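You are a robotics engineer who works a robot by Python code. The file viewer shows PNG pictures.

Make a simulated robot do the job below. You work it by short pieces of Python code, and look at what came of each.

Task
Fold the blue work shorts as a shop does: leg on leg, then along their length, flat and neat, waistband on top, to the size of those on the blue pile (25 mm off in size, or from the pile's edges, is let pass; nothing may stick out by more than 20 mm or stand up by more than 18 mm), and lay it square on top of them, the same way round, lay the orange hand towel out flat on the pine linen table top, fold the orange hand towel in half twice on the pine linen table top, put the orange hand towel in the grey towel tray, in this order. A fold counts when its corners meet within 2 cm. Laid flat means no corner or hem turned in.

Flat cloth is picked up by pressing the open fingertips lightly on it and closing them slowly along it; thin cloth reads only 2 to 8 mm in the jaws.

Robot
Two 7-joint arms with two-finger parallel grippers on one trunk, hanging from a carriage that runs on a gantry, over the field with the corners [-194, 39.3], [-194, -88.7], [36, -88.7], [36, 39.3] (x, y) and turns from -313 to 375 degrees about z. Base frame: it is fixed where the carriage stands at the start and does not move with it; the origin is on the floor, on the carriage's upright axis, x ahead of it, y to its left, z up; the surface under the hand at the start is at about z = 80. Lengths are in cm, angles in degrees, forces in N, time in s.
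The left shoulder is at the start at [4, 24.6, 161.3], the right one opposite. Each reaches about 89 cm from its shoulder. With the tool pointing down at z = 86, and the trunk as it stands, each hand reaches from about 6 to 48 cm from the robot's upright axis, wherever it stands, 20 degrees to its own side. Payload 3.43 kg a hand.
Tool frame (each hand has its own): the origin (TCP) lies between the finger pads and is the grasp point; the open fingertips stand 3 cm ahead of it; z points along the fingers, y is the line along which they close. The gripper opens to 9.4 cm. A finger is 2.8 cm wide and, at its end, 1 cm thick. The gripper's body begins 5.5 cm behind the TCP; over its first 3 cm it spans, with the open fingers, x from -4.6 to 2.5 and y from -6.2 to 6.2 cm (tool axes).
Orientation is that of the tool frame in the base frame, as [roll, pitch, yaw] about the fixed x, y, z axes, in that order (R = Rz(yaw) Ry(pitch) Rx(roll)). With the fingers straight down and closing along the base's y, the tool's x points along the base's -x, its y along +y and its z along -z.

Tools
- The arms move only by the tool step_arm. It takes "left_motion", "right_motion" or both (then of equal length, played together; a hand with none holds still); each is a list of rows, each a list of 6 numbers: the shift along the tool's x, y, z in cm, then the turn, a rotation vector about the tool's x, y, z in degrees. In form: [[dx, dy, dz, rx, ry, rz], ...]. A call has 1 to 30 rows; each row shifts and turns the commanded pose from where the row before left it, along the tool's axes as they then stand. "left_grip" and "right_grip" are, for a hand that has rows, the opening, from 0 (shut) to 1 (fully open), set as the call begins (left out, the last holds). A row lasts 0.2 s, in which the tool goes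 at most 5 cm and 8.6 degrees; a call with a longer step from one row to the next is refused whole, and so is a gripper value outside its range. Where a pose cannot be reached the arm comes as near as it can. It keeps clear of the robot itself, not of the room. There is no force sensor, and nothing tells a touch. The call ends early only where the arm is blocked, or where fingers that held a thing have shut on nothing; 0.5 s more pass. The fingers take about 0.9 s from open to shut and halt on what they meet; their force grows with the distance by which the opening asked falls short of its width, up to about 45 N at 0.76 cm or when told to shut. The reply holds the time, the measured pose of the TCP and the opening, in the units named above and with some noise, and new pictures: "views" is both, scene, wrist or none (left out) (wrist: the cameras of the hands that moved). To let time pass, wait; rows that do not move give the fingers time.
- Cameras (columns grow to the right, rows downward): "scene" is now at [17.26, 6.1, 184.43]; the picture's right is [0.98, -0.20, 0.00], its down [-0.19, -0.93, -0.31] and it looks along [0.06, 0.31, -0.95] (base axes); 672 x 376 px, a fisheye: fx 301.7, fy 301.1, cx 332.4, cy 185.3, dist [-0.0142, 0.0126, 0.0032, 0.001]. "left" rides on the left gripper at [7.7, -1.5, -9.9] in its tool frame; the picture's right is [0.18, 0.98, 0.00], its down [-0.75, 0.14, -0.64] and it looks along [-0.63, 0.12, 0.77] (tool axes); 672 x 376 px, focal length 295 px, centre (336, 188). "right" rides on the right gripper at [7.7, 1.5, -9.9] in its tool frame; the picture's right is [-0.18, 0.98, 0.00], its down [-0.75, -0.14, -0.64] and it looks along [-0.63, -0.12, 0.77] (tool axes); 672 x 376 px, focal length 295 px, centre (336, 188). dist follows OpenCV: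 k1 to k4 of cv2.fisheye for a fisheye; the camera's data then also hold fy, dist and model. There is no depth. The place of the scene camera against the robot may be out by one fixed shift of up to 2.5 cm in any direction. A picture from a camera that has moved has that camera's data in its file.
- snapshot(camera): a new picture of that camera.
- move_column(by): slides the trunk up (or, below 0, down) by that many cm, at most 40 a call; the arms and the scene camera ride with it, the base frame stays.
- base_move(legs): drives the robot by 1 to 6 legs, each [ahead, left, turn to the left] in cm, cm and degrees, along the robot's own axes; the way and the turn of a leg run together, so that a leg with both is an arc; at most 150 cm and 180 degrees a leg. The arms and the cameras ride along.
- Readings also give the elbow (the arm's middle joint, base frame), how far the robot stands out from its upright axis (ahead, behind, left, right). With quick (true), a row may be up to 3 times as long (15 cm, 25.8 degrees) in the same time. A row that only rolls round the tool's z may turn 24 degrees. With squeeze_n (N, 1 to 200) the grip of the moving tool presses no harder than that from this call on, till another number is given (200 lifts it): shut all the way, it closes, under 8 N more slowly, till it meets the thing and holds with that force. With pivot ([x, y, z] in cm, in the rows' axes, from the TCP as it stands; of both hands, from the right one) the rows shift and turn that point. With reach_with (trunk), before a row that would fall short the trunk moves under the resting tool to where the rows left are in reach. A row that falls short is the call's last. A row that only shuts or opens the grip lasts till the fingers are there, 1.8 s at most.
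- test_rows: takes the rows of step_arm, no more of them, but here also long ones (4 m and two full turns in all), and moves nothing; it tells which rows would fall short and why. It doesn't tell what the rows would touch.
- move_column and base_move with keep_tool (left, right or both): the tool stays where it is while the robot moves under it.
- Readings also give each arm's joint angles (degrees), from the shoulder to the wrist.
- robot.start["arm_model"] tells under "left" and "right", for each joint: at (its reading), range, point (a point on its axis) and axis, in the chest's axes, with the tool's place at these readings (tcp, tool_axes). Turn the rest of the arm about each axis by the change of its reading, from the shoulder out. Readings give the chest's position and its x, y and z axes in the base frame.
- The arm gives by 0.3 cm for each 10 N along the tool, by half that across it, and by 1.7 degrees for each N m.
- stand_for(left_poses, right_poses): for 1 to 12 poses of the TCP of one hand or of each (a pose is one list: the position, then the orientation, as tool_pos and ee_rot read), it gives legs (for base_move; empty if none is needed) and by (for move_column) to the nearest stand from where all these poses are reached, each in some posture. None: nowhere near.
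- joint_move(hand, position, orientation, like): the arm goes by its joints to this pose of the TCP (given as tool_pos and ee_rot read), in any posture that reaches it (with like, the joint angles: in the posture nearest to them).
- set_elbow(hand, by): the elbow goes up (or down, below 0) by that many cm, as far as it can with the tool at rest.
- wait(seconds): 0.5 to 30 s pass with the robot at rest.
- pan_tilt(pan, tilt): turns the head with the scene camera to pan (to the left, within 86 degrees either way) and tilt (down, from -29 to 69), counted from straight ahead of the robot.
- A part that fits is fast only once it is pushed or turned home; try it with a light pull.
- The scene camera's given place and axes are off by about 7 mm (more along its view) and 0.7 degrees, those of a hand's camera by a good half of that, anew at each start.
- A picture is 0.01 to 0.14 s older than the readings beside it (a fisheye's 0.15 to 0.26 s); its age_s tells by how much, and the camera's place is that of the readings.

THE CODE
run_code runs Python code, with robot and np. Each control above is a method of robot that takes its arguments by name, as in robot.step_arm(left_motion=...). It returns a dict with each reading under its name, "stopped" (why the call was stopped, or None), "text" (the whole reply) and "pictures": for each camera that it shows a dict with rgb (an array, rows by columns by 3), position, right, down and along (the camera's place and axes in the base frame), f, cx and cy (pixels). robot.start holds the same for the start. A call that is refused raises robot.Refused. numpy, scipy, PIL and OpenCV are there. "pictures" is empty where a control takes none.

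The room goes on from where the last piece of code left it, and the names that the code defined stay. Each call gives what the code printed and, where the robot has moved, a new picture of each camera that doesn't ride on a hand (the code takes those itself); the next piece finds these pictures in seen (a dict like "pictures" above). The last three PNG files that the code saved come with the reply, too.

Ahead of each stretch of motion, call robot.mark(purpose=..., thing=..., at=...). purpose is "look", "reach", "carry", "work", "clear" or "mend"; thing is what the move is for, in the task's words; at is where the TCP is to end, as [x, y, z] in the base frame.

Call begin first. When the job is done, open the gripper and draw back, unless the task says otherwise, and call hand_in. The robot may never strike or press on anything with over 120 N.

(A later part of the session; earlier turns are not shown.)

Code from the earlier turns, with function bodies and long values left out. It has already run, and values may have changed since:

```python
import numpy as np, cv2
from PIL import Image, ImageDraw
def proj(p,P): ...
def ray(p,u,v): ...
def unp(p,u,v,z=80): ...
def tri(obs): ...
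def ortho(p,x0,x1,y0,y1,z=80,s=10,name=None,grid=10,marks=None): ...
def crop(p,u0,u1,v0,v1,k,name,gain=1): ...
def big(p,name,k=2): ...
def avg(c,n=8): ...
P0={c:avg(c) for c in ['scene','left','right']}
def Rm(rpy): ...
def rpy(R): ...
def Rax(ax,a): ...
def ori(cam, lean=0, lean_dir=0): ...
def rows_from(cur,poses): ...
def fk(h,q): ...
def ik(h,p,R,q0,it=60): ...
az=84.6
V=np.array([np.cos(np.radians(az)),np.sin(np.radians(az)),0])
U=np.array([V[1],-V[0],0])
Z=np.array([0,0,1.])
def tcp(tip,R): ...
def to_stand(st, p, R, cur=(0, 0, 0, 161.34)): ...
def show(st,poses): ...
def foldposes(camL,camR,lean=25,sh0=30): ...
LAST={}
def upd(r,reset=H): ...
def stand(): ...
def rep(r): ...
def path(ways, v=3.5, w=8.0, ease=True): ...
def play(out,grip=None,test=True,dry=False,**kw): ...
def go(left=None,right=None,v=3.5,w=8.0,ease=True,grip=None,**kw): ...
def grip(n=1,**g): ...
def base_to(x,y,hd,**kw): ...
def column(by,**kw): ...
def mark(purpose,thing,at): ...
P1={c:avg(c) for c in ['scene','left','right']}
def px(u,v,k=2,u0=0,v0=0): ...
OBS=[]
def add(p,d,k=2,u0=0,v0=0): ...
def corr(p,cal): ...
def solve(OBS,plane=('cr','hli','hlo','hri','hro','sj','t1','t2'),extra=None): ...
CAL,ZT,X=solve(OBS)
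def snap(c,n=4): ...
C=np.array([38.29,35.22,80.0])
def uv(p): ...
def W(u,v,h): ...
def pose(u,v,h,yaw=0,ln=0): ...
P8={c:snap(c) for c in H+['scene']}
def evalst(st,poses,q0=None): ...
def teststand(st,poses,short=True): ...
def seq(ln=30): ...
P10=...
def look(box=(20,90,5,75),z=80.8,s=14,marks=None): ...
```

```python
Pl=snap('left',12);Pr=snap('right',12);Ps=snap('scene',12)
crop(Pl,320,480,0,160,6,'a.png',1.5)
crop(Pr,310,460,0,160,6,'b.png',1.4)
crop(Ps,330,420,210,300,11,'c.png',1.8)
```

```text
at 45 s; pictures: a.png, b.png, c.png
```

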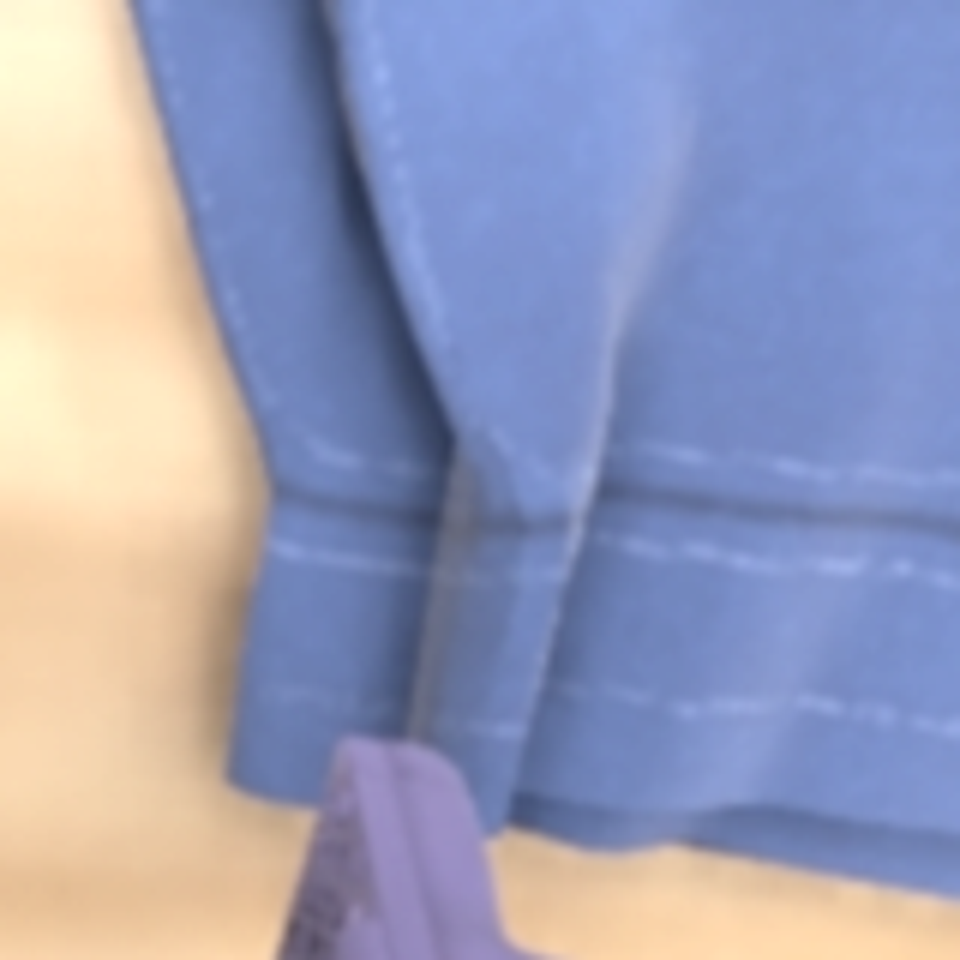

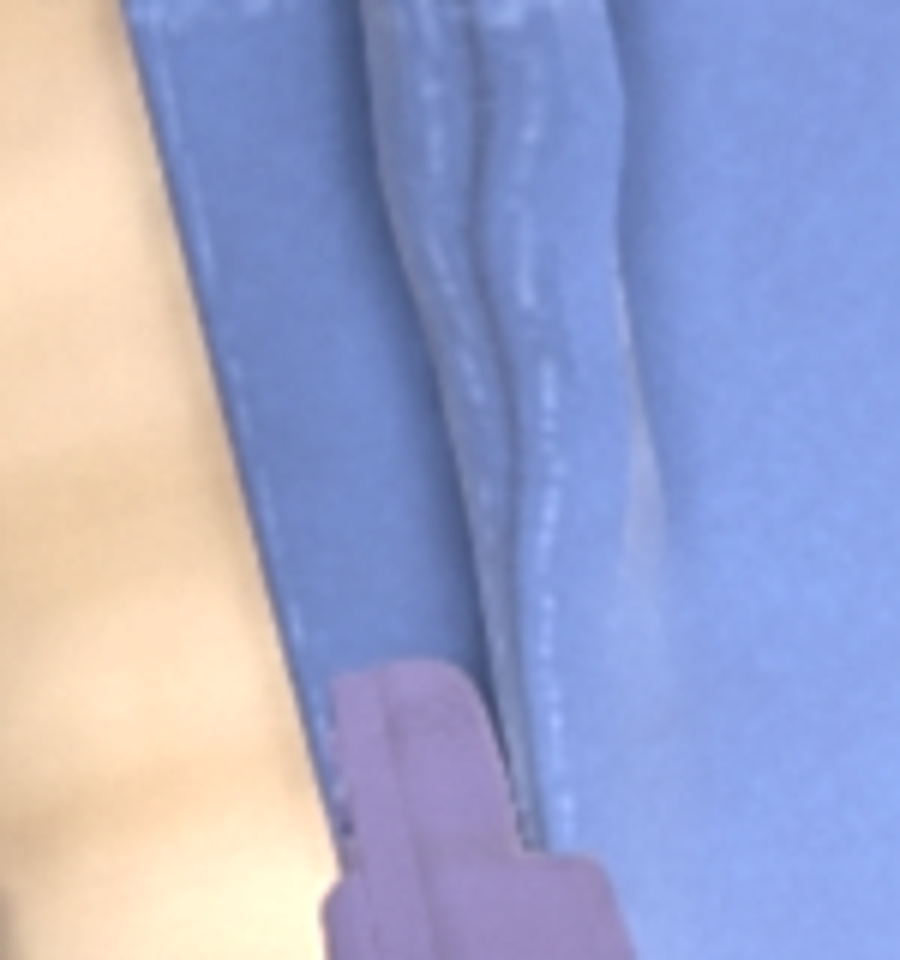

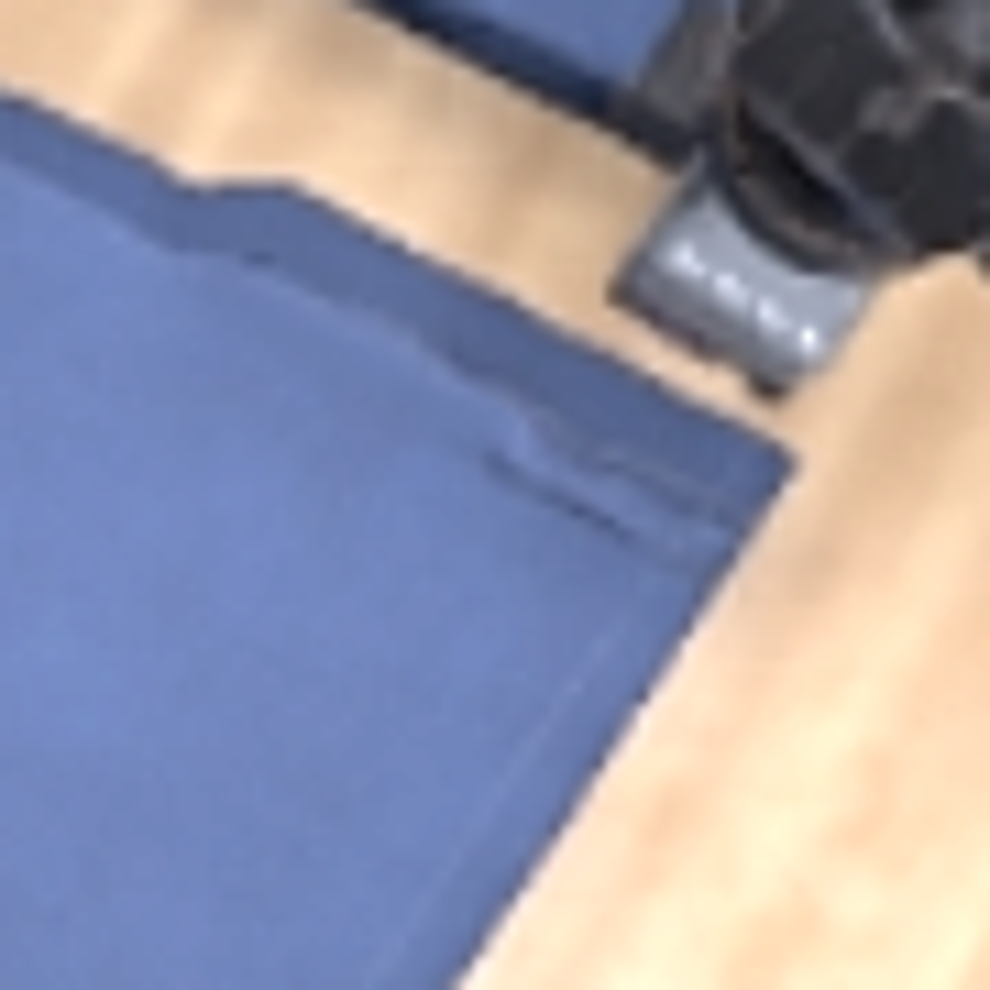

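```python
def uvo(p,u0,u1,v0,v1,h,s,name,gain=1.5,grid=2):
    us=u0+(np.arange(int((u1-u0)*s))+.5)/s; vs=v1-(np.arange(int((v1-v0)*s))+.5)/s
    A,B=np.meshgrid(us,vs); Pw=C+A[...,None]*U+B[...,None]*V+h*Z
    q=np.nan_to_num(proj(p,Pw),nan=-99).astype(np.float32)
    o=np.clip(cv2.remap(np.ascontiguousarray(p['rgb']),q[...,0],q[...,1],cv2.INTER_CUBIC)*float(gain),0,255).astype(np.uint8); g=o.copy()
    for x in range(int(np.ceil(u0/grid))*grid,int(u1)+1,grid): cv2.line(g,(int((x-u0)*s),0),(int((x-u0)*s),o.shape[0]),(255,255,255),1)
    for y in range(int(np.ceil(v0/grid))*grid,int(v1)+1,grid): cv2.line(g,(0,int((v1-y)*s)),(o.shape[1],int((v1-y)*s)),(255,255,255),1)
    o=cv2.addWeighted(o,.82,g,.18,0)
    for x in range(int(np.ceil(u0/grid))*grid,int(u1)+1,grid): cv2.putText(o,str(x),(int((x-u0)*s)+2,12),0,.45,(255,255,0),1)
    for y in range(int(np.ceil(v0/grid))*grid,int(v1)+1,grid): cv2.putText(o,str(y),(2,int((v1-y)*s)-2),0,.45,(255,255,0),1)
    if name: Image.fromarray(o).save(name)
    return o
Image.fromarray(np.hstack([uvo(p,8,24,16,33,1.0,40,None,g) for p,g in [(Pl,1.4),(Ps,1.9)]])).save('a.png')
Image.fromarray(np.hstack([uvo(p,20,36,-21,0,1.0,38,None,g) for p,g in [(Pr,1.3),(Ps,1.9)]])).save('b.png')
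print(uv(Pl['position']),uv(Pr['position']),uv(Ps['position']))
```

```text
[23.21 17.33 23.05] [ 30.57 -20.2   23.61] [ 7.87 -7.61 94.7 ]
at 45 s; pictures: a.png, b.png
```

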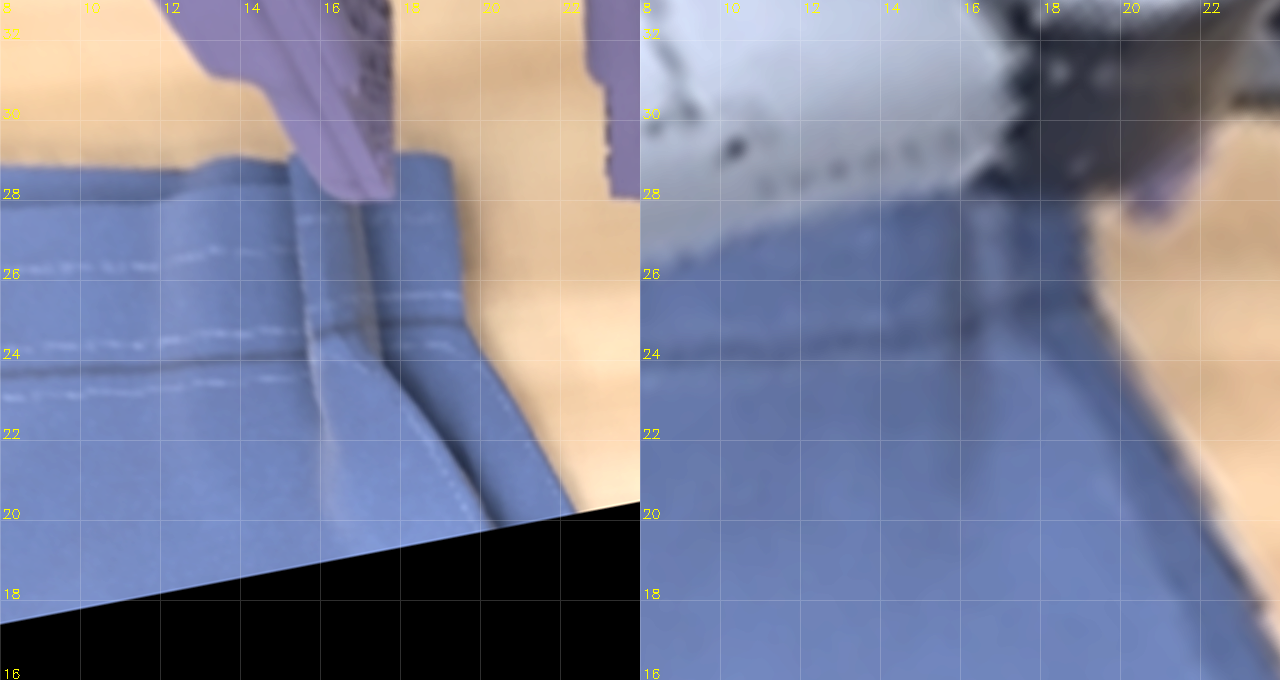

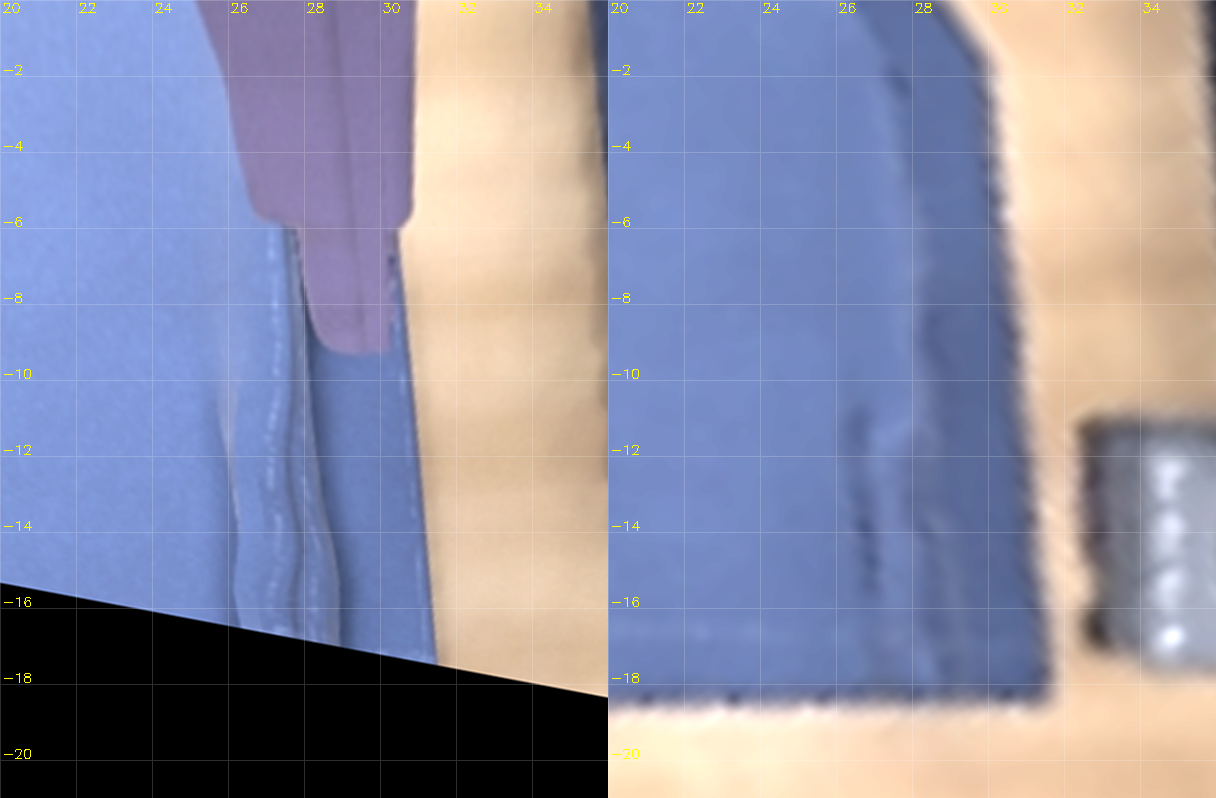

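```python
def pose2(u,v,h,ln=0,ld=0,yaw=0):
    R=ori(az+90+yaw,ln,ld); return (tcp(W(u,v,h),R),R)
L=[pose2(13,25.8,7,yaw=15),pose2(12.3,25.8,1.3),pose2(15,25.8,1.0),pose2(20,25.8,.9),pose2(21.5,25.8,1.3)]
Rr=[pose2(23.5,-14,7.5,yaw=15),pose2(22.8,-14,1.3),pose2(25.5,-14,1.0),pose2(31.5,-14,.9),pose2(33,-14,1.3)]
o=path({'left':L,'right':Rr},v=[3,2.5,1.2,1.2,1.2]); play(o,dry=True)
```

```text
22 rows: every row is in reach
at 45 s; pictures: scene
```

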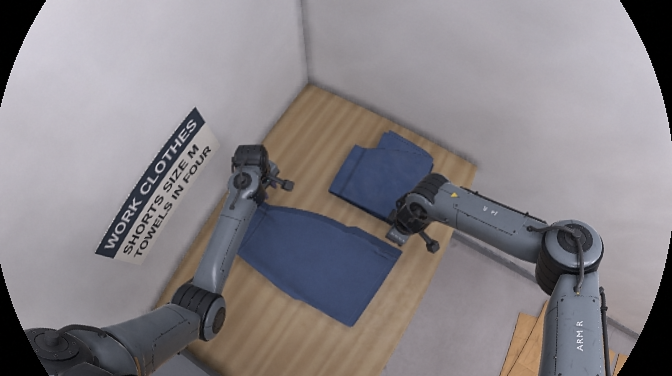

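```python
mark('mend','blue work shorts',Rr[-1][0])
go(left=L[:2],right=Rr[:2],v=[3,2.5],grip={'left':2.0,'right':4.0})
P15=look(marks=[X[k] for k in ['wr','hro','hri','cr','sj']])
print(LAST['left_joint angles'],LAST['right_joint angles'],LAST['right_elbow'])
```

```text
t=48.1 stop=None | l [53.07 59.73 84.3 ] err [ 0.11 -0.02  0.  ] w=1.99 | r [59.69 19.14 84.35] err [0.02 0.   0.05] w=3.99
[0.4, 9.0, 2.7, 70.5, -26.2, -69.6, 1.5] [46.0, 18.6, -101.7, 69.4, -49.2, -29.5, 154.8] [57.5, -4.4, 127.9]
at 48 s; pictures: scene, a.png, b.png, c.png
```

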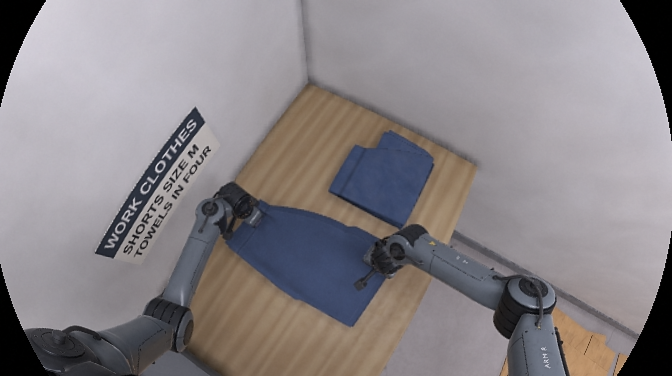

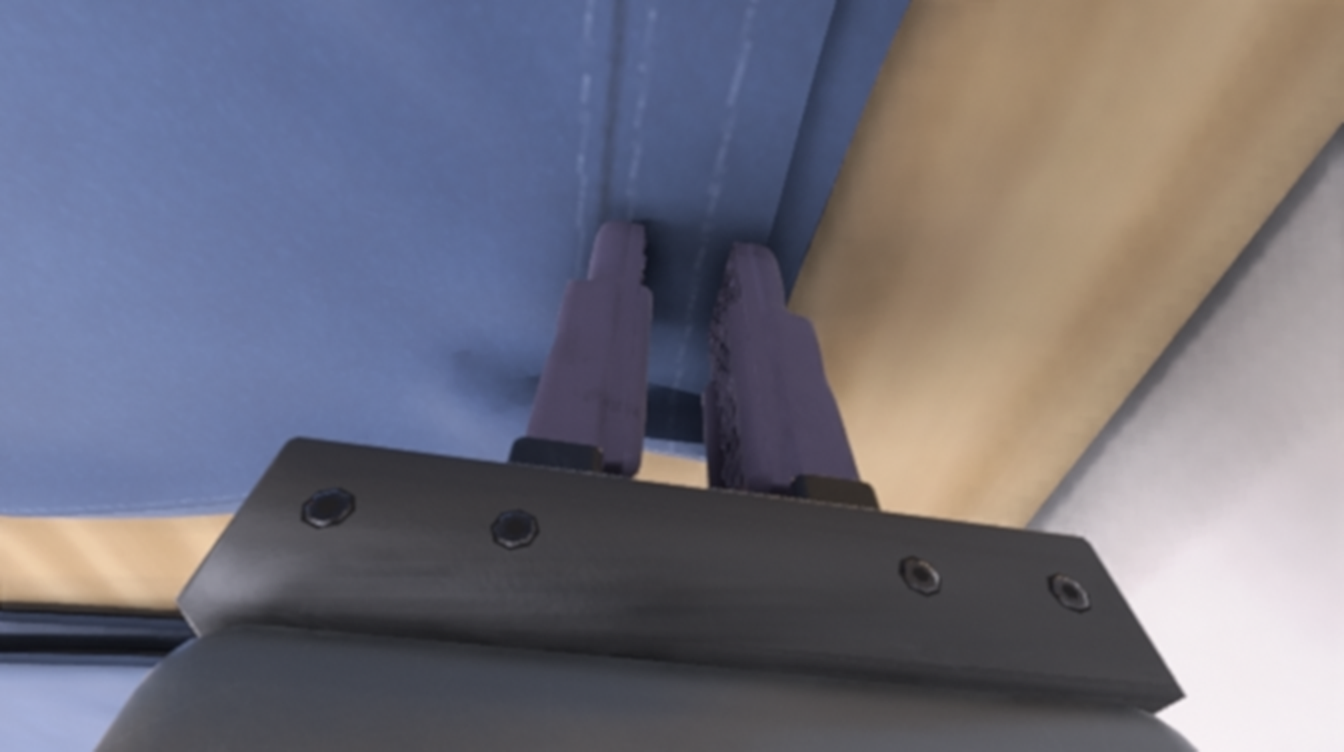

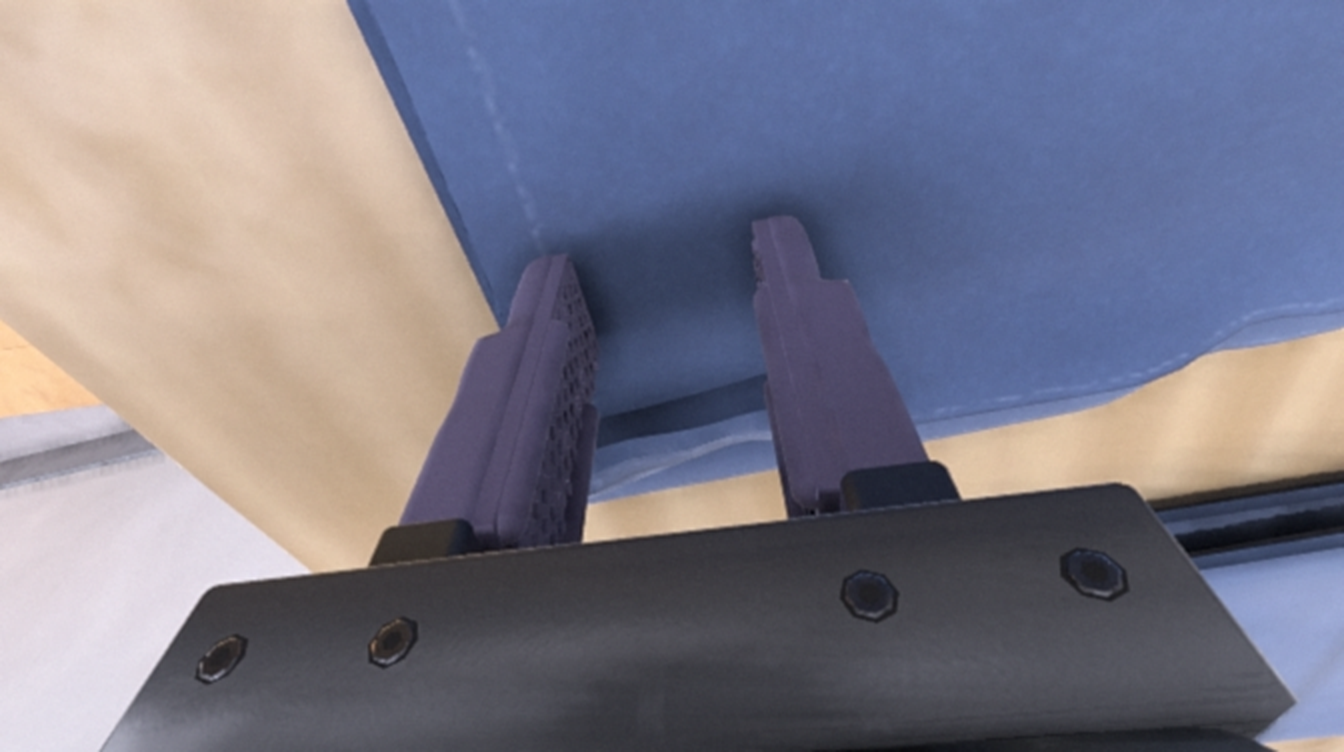

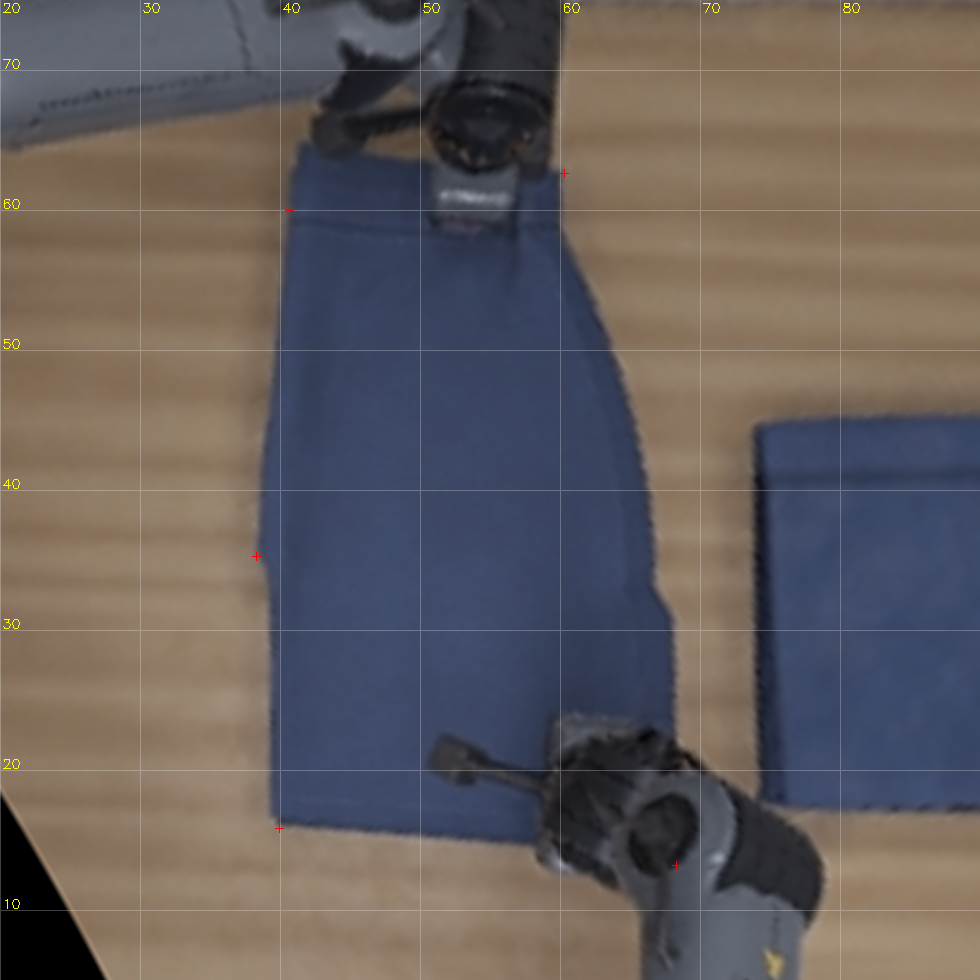

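```python
go(left=L[2:]+[pose2(22,24,7)],right=Rr[2:]+[pose2(32,-12,7)],v=[1.2,1.2,1.2,2.5])
P16=look(marks=[X[k] for k in ['wr','hro','hri','cr','sj']])
print(LAST['left_joint angles'],LAST['right_joint angles'],LAST['right_elbow'])
```

```text
t=51.2 stop=None | l [62.52 57.05 89.93] err [ 0.07  0.01 -0.07] w=1.99 | r [69.18 20.28 90.03] err [0.16 0.02 0.03] w=3.99
[12.0, 4.9, -0.5, 67.0, -24.1, -78.1, 2.7] [54.0, 17.2, -96.7, 62.6, -57.6, -22.4, 151.4] [60.5, -2.7, 131.5]
at 51 s; pictures: scene, a.png, b.png, c.png
```

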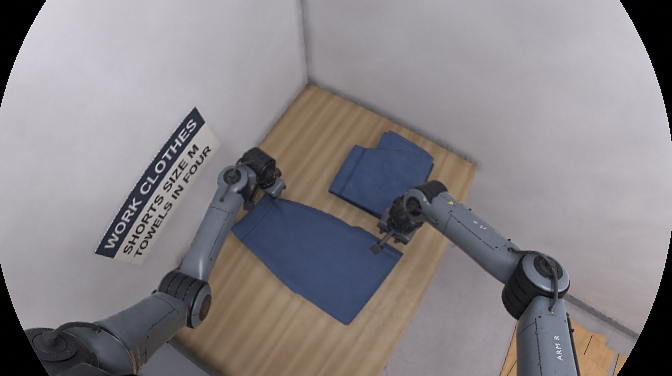

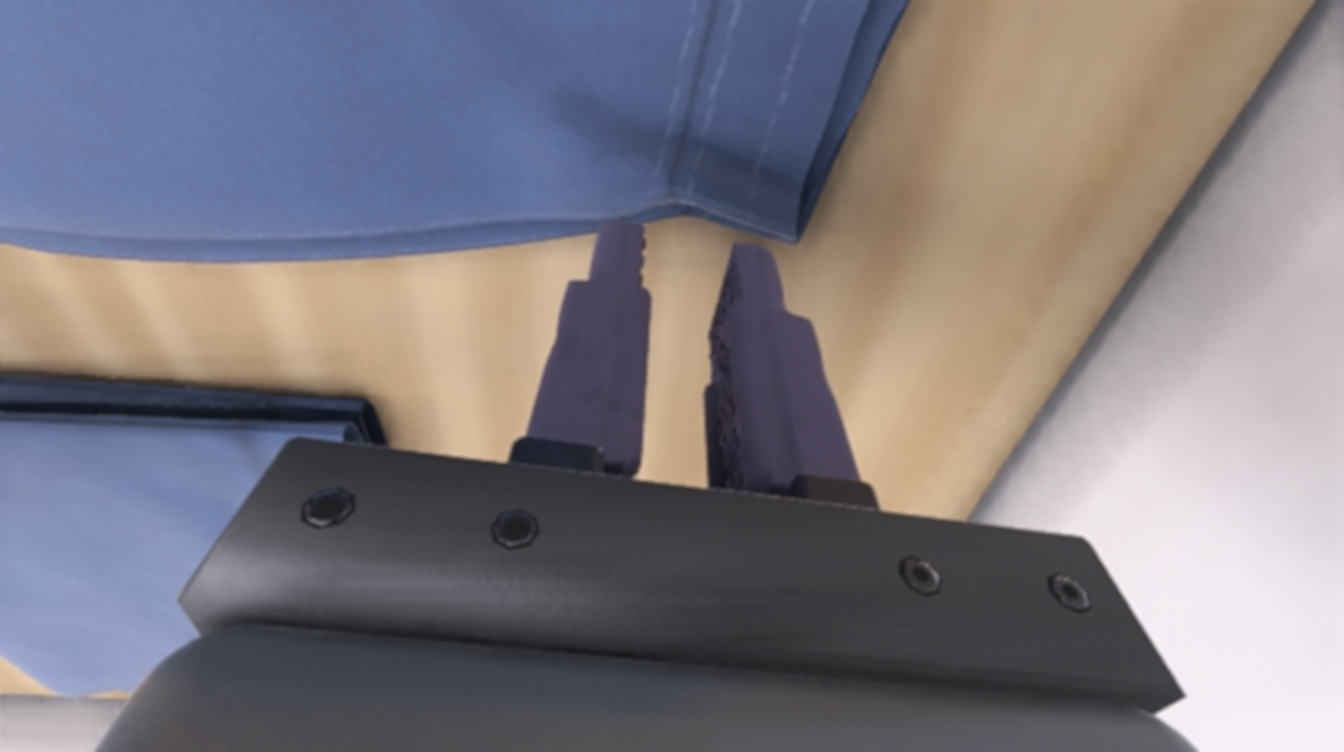

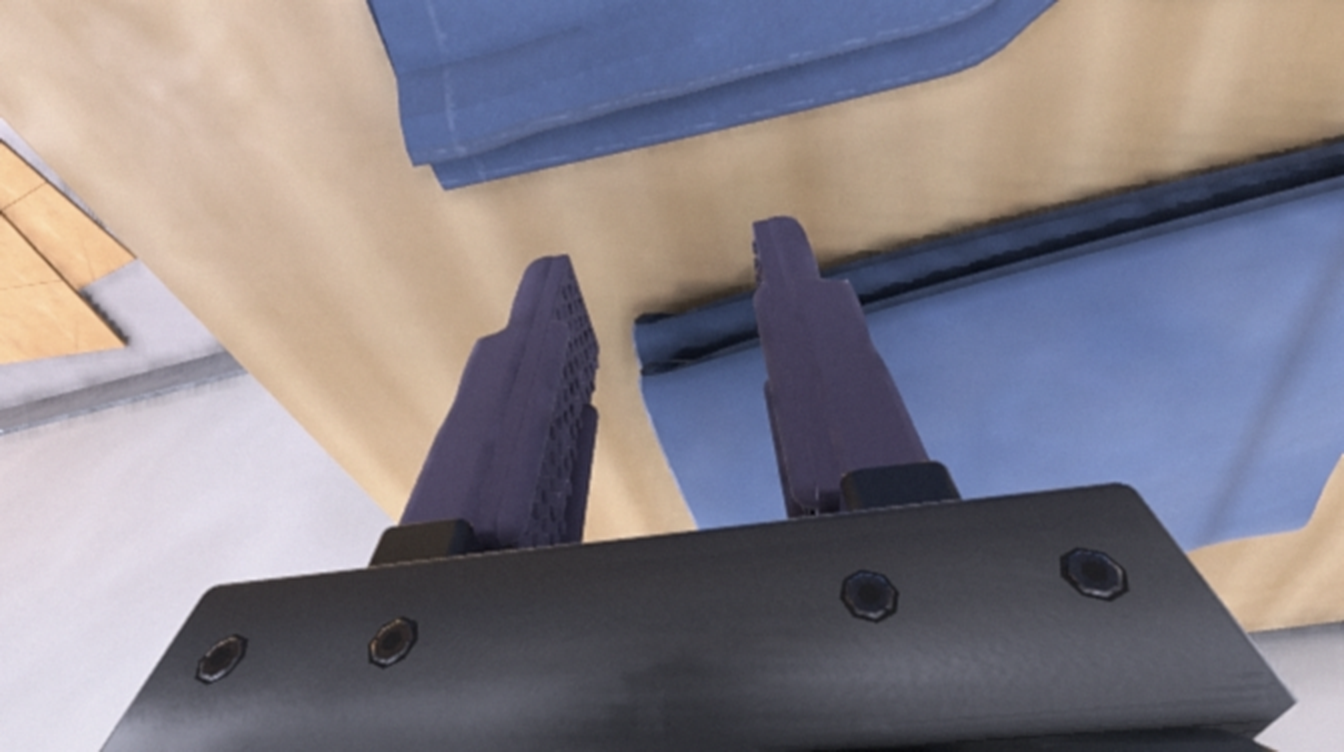

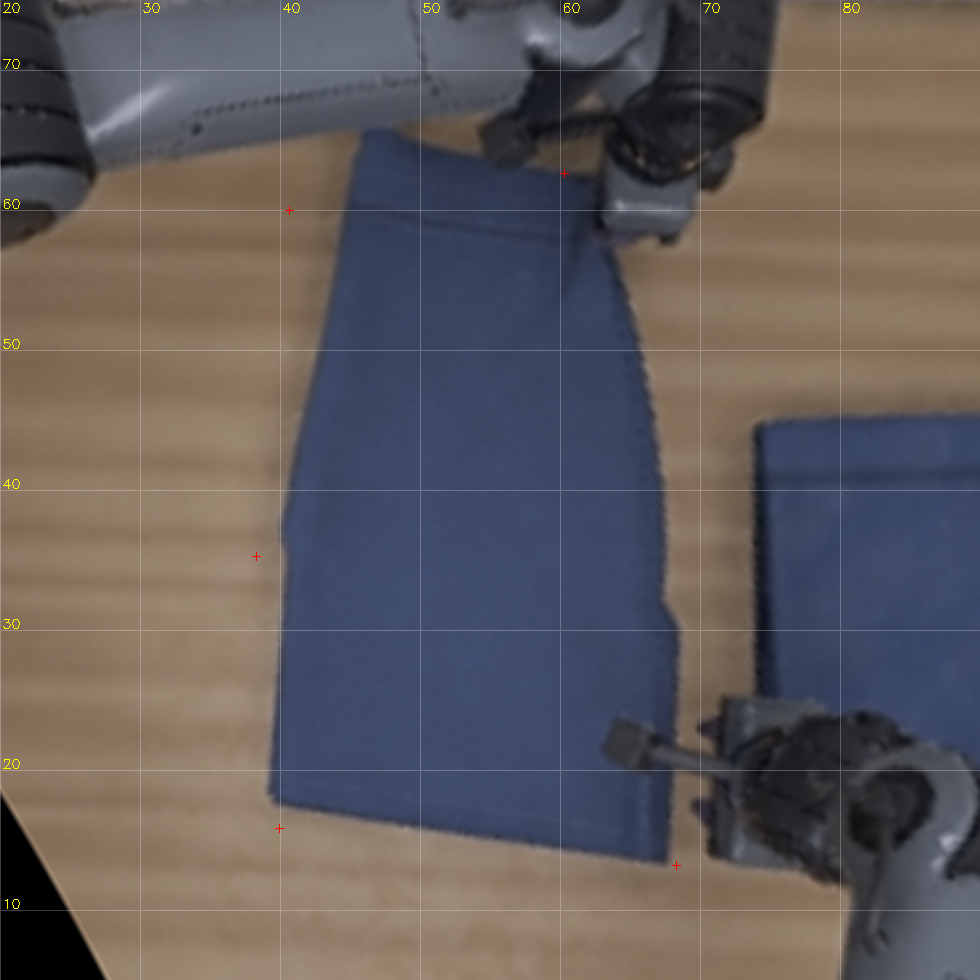

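```python
crop(P8['right'],0,240,35,260,5,'a.png',1.25)
crop(P8['scene'],315,445,145,265,9,'b.png',1.7)
crop(P10['right'],0,180,85,265,6,'c.png',1.25)
```

```text
at 51 s; pictures: a.png, b.png, c.png
```

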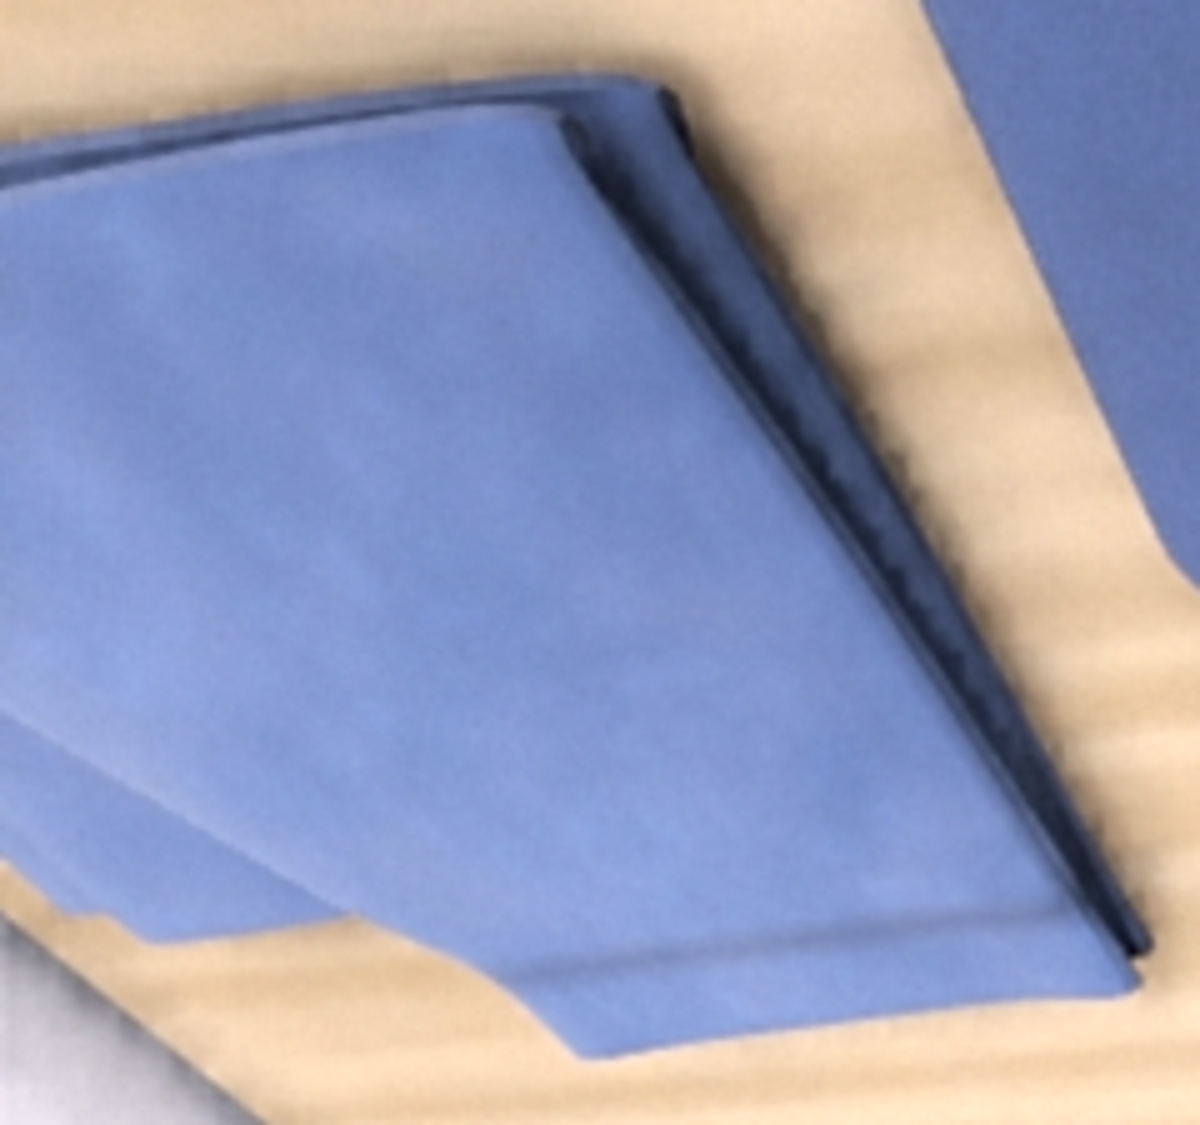

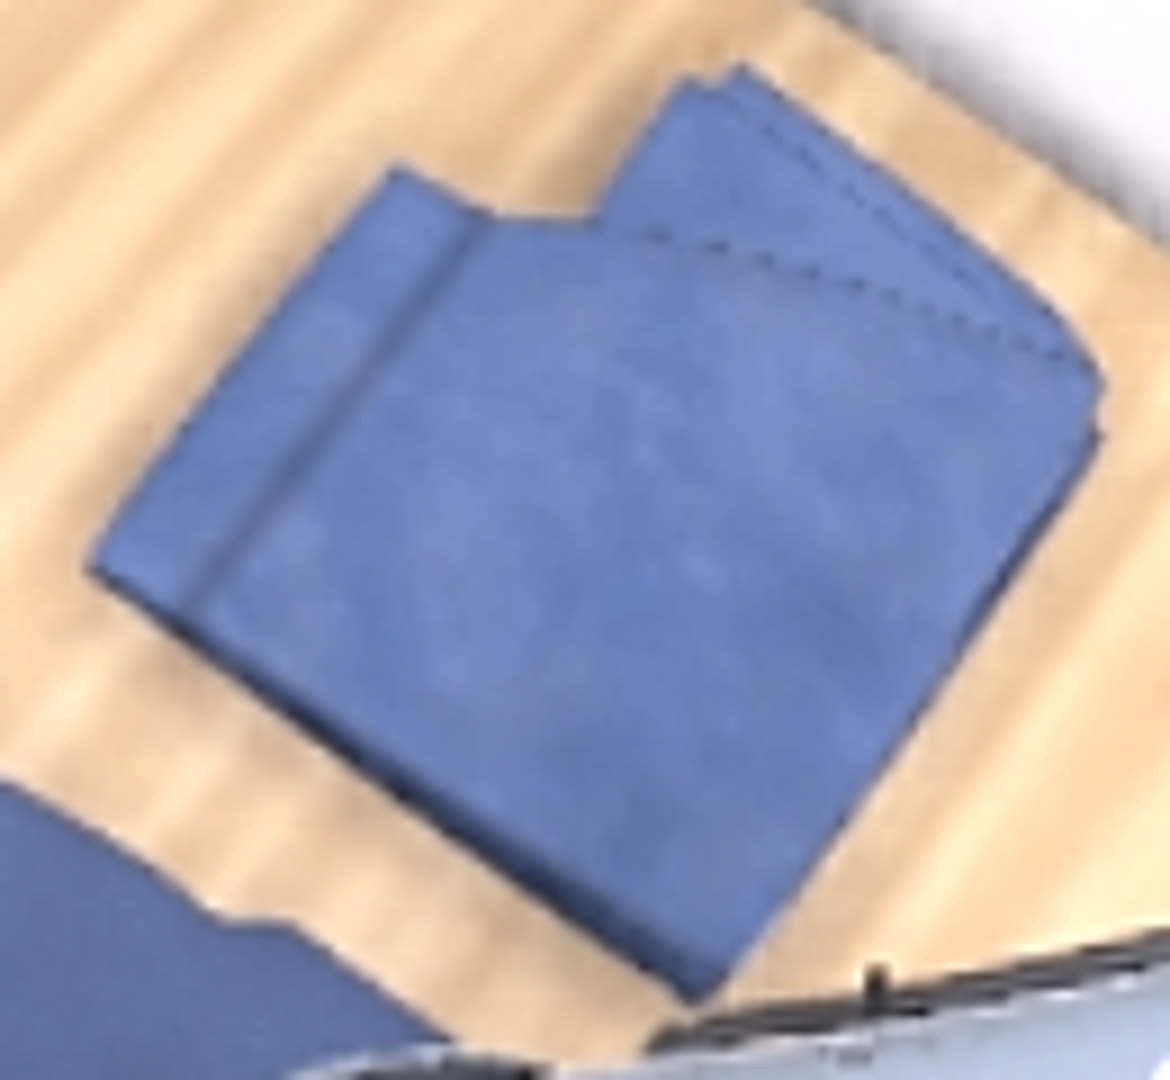

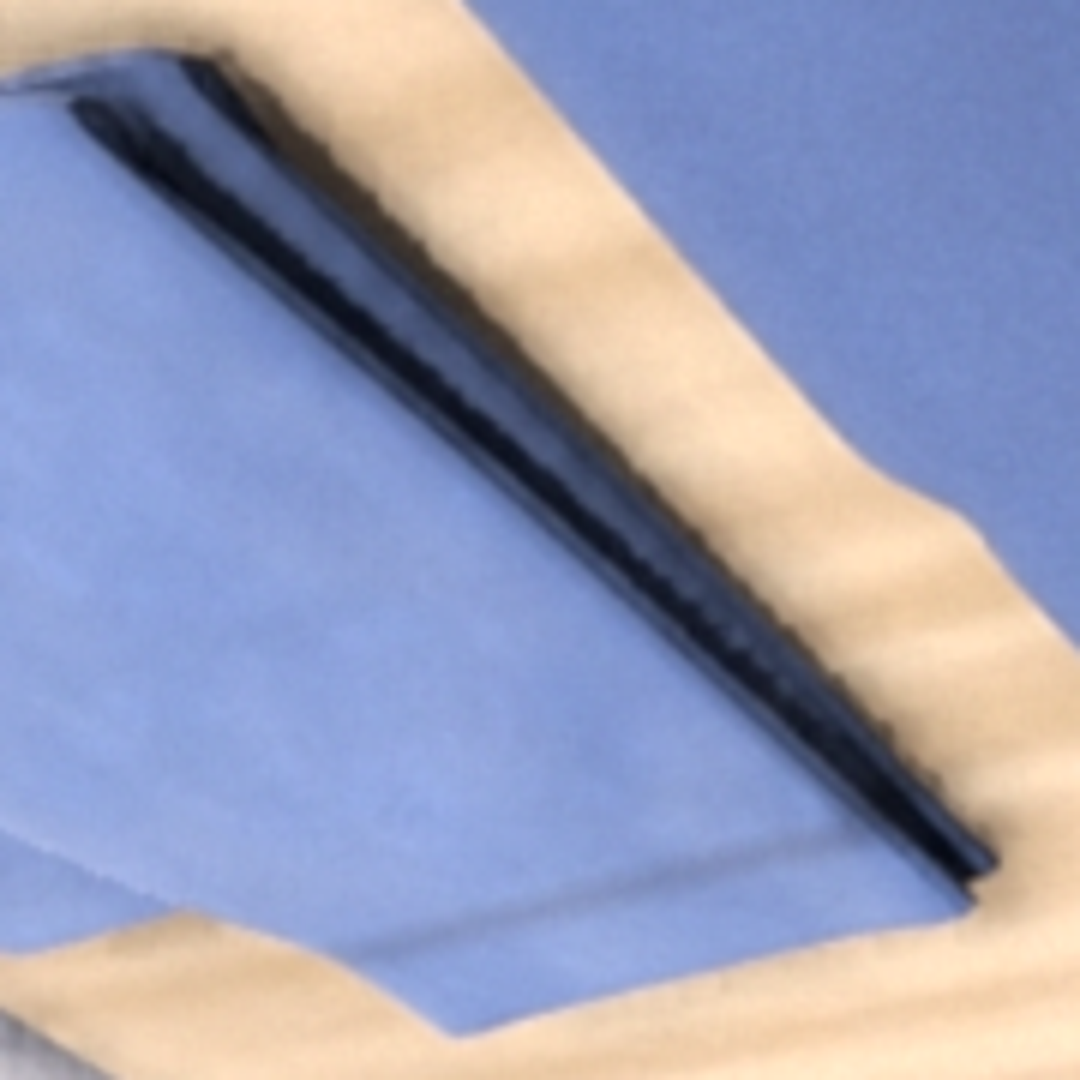

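```python
add(P8['right']['raw'],dict(pt=(1140,985),pw=(590,1060),pn=(565,118),ph=(150,942),ph2=(65,912),pb=(1152,945),pnb=(668,90)),5,0,35)
add(P10['right']['raw'],dict(pt=(975,905),pw=(455,1038),pn=(72,103),pb=(998,862),pnb=(190,58)),6,0,85)
add(P8['scene']['raw'],dict(pt=(88,565),pw=(395,165),pn=(722,975),ph=(690,77),ph2=(740,63),pr=(1103,385)),9,315,145)
add(P0['scene'],dict(pt=(165,230),pw=(508,160),pn=(388,800),ph=(715,260),ph2=(757,285),pr=(850,655)),9,430,120)
add(P16['right']['raw'],dict(pn=(641,375),pw=(1308,527),pnb=(637,320)))
add(P1['right'],dict(pn=(473,535),pnb=(476,503)))
add(P8['scene']['raw'],dict(t1=(484,201),t2=(323,93)),1)
CAL,ZT,X=solve(OBS,extra=lambda cal,zt,X:[(zt-80.0)/.08])
Ps=snap('scene',12)
ortho(Ps,30,110,5,72,81.0,15,'a.png',grid=5,marks=[X[k] for k in ['pt','pw','pn','ph','pr']])
ortho(corr(P8['scene']['raw'],CAL),65,112,10,52,83.0,22,'b.png',grid=5,marks=[X[k] for k in ['pt','pw','pn','ph','pr']])
```

```text
zt 80.02 +- 0.08 rms 0.4460836338135149
scene [ 0.46  0.18 -0.07 -0.53  0.32  0.02  1.05 -0.62 -0.59]
left [-0.1   0.07  0.07  0.12 -0.14 -0.36]
right [-0.04  0.07  0.76  0.08  0.25 -0.04]
cr [38.19 35.2  80.37]
hli [32.94 16.69 80.39]
hlo [ 4.59 19.09 80.45]
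hri [39.73 15.87 80.42]
hro [68.01 13.13 80.45]
pb [73.7  43.98 80.67]
ph [102.9   37.82  82.27]
ph2 [104.93  36.53  81.95]
pn [74.62 17.53 83.3 ]
pnb [73.52 17.64 81.46]
pr [102.42  18.08  81.92]
pt [73.53 43.82 82.48]
pw [92.29 44.4  82.94]
sj [40.65 59.91 80.67]
t1 [110.18   0.57  80.  ]
t2 [109.93  74.32  79.98]
wl [21.38 66.03 80.52]
wl2 [20.97 61.89 80.86]
wr [59.91 62.22 81.81]
at 51 s; pictures: a.png, b.png
```

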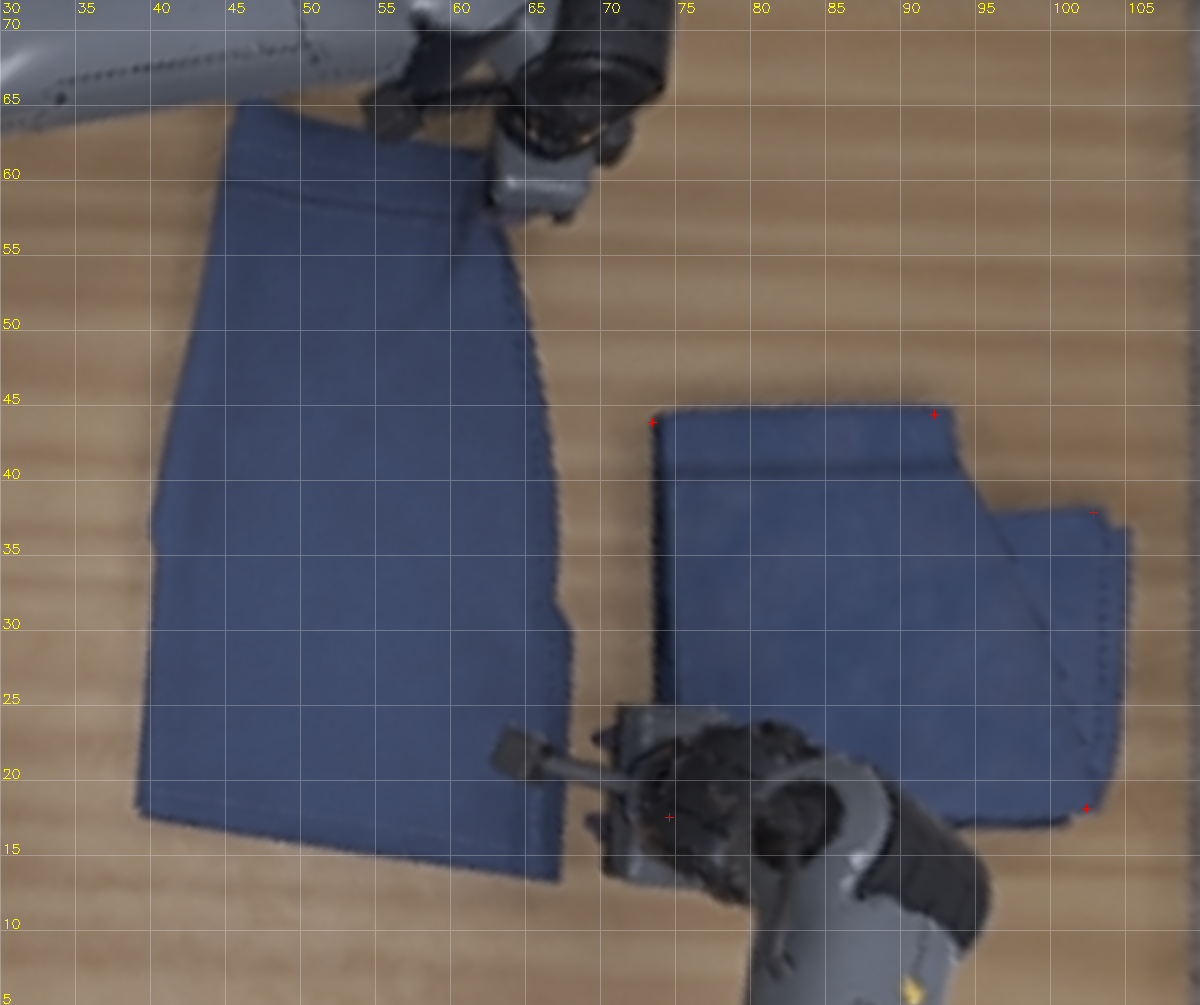

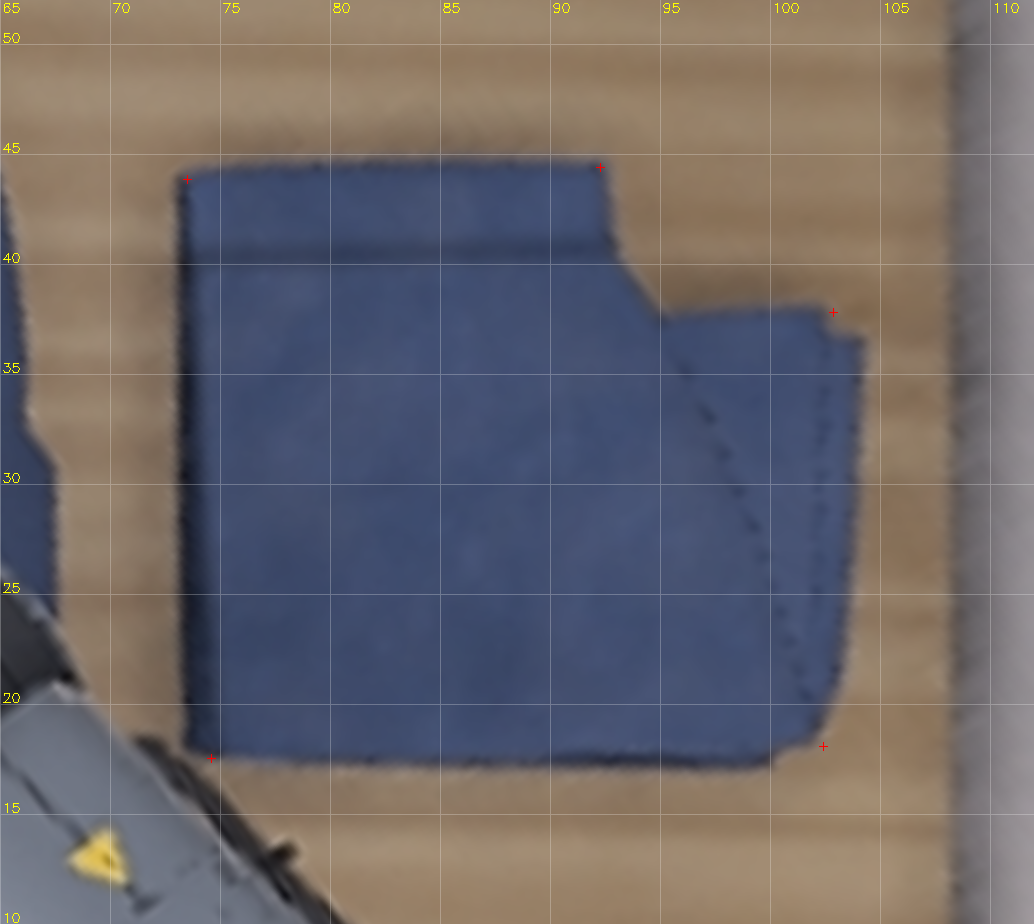

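```python
az=80.7; C=np.array([38.83,37.2,80.0]); V=np.array([np.cos(np.radians(az)),np.sin(np.radians(az)),0]); U=np.array([V[1],-V[0],0])
def pp(x,y,z,ln=0,yaw=0):
    R=ori(180+yaw,ln,-90+yaw); return (tcp([x,y,z],R),R)
def pair(xc,y,z,ln=0,yaw=0,d=21.5):
    e=np.array([np.cos(np.radians(yaw)),np.sin(np.radians(yaw))])*d/2
    return (pp(xc-e[0],y-e[1],z,ln,yaw),pp(xc+e[0],y+e[1],z,ln,yaw))
g0=W(14.25,1.7,0); y0=az-90; print(g0)
def fullseq(ln=55):
    return [pair(g0[0],g0[1],88,0,y0),pair(g0[0],g0[1],80.5,0,y0),pair(g0[0],g0[1],95,0,y0),pair(g0[0]+4,g0[1]+1,105,0,y0),pair(g0[0]+15,42,110,10,y0/2),pair(86.65,46,109,22),pair(86.65,33,96,35),pair(86.65,20,85,ln),pair(86.65,13,88,ln-5)]
for st in [(36,8,45,135),(36,8,45,142),(36,12,30,135),(36,12,30,142),(36,0,60,138),(36,16,20,138),(36,4,45,138)]:
    print(st,teststand(st,fullseq()))
```

```text
[53.16742045 36.57480027 80.        ]
(36, 8, 45, 135) left : row 6, 7, 8, 9 (row 6: would meet the other arm; short by 16.8 cm and 12.0 degrees / right : row 3, 4, 5, 6, 7 (row 3: joint 6 at its end (1 is at the shoulder); short by 2.6 cm and 0.0 degrees
(36, 8, 45, 142) left : row 7, 8, 9 (row 7: joint 2, 5 at its end (1 is at the shoulder); short by 8.4 cm and 6.0 degrees / right : row 4, 5, 7 (row 4: joint 6 at its end (1 is at the shoulder); short by 5.8 cm and 0.0 degrees
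(36, 12, 30, 135) left : row 3, 4, 5, 6, 7, 8, 9 (row 3: joint 4, 5 at its end (1 is at the shoulder); short by 4.0 cm and 0.0 degrees / right : row 3, 4, 5, 6, 7 (row 3: joint 6 at its end (1 is at the shoulder); short by 2.1 cm and 0.0 degrees
(36, 12, 30, 142) left : row 4, 5, 7, 8, 9 (row 4: joint 4, 5 at its end (1 is at the shoulder); short by 5.8 cm and 0.0 degrees / right : row 4, 5, 7 (row 4: joint 6 at its end (1 is at the shoulder); short by 5.1 cm and 0.0 degrees
(36, 0, 60, 138) left : row 6, 7, 8, 9 (row 6: would meet the other arm; short by 16.2 cm and 12.0 degrees / right : row 4, 5, 6, 9 (row 4: joint 6 at its end (1 is at the shoulder); short by 9.7 cm and 0.0 degrees
(36, 16, 20, 138) left : row 3, 4, 5, 6, 7, 8, 9 (row 3: would meet the robot's body; short by 4.1 cm and 0.0 degrees / right : row 4, 5, 6, 7, 8, 9 (row 4: joint 6 at its end (1 is at the shoulder); short by 9.8 cm and 0.0 degrees
(36, 4, 45, 138) left : row 7, 8, 9 (row 7: joint 2, 5 at its end (1 is at the shoulder); short by 4.8 cm and 4.0 degrees / right : row 4, 5, 7 (row 4: joint 6 at its end (1 is at the shoulder); short by 8.8 cm and 0.0 degrees
at 51 s; pictures: scene
```

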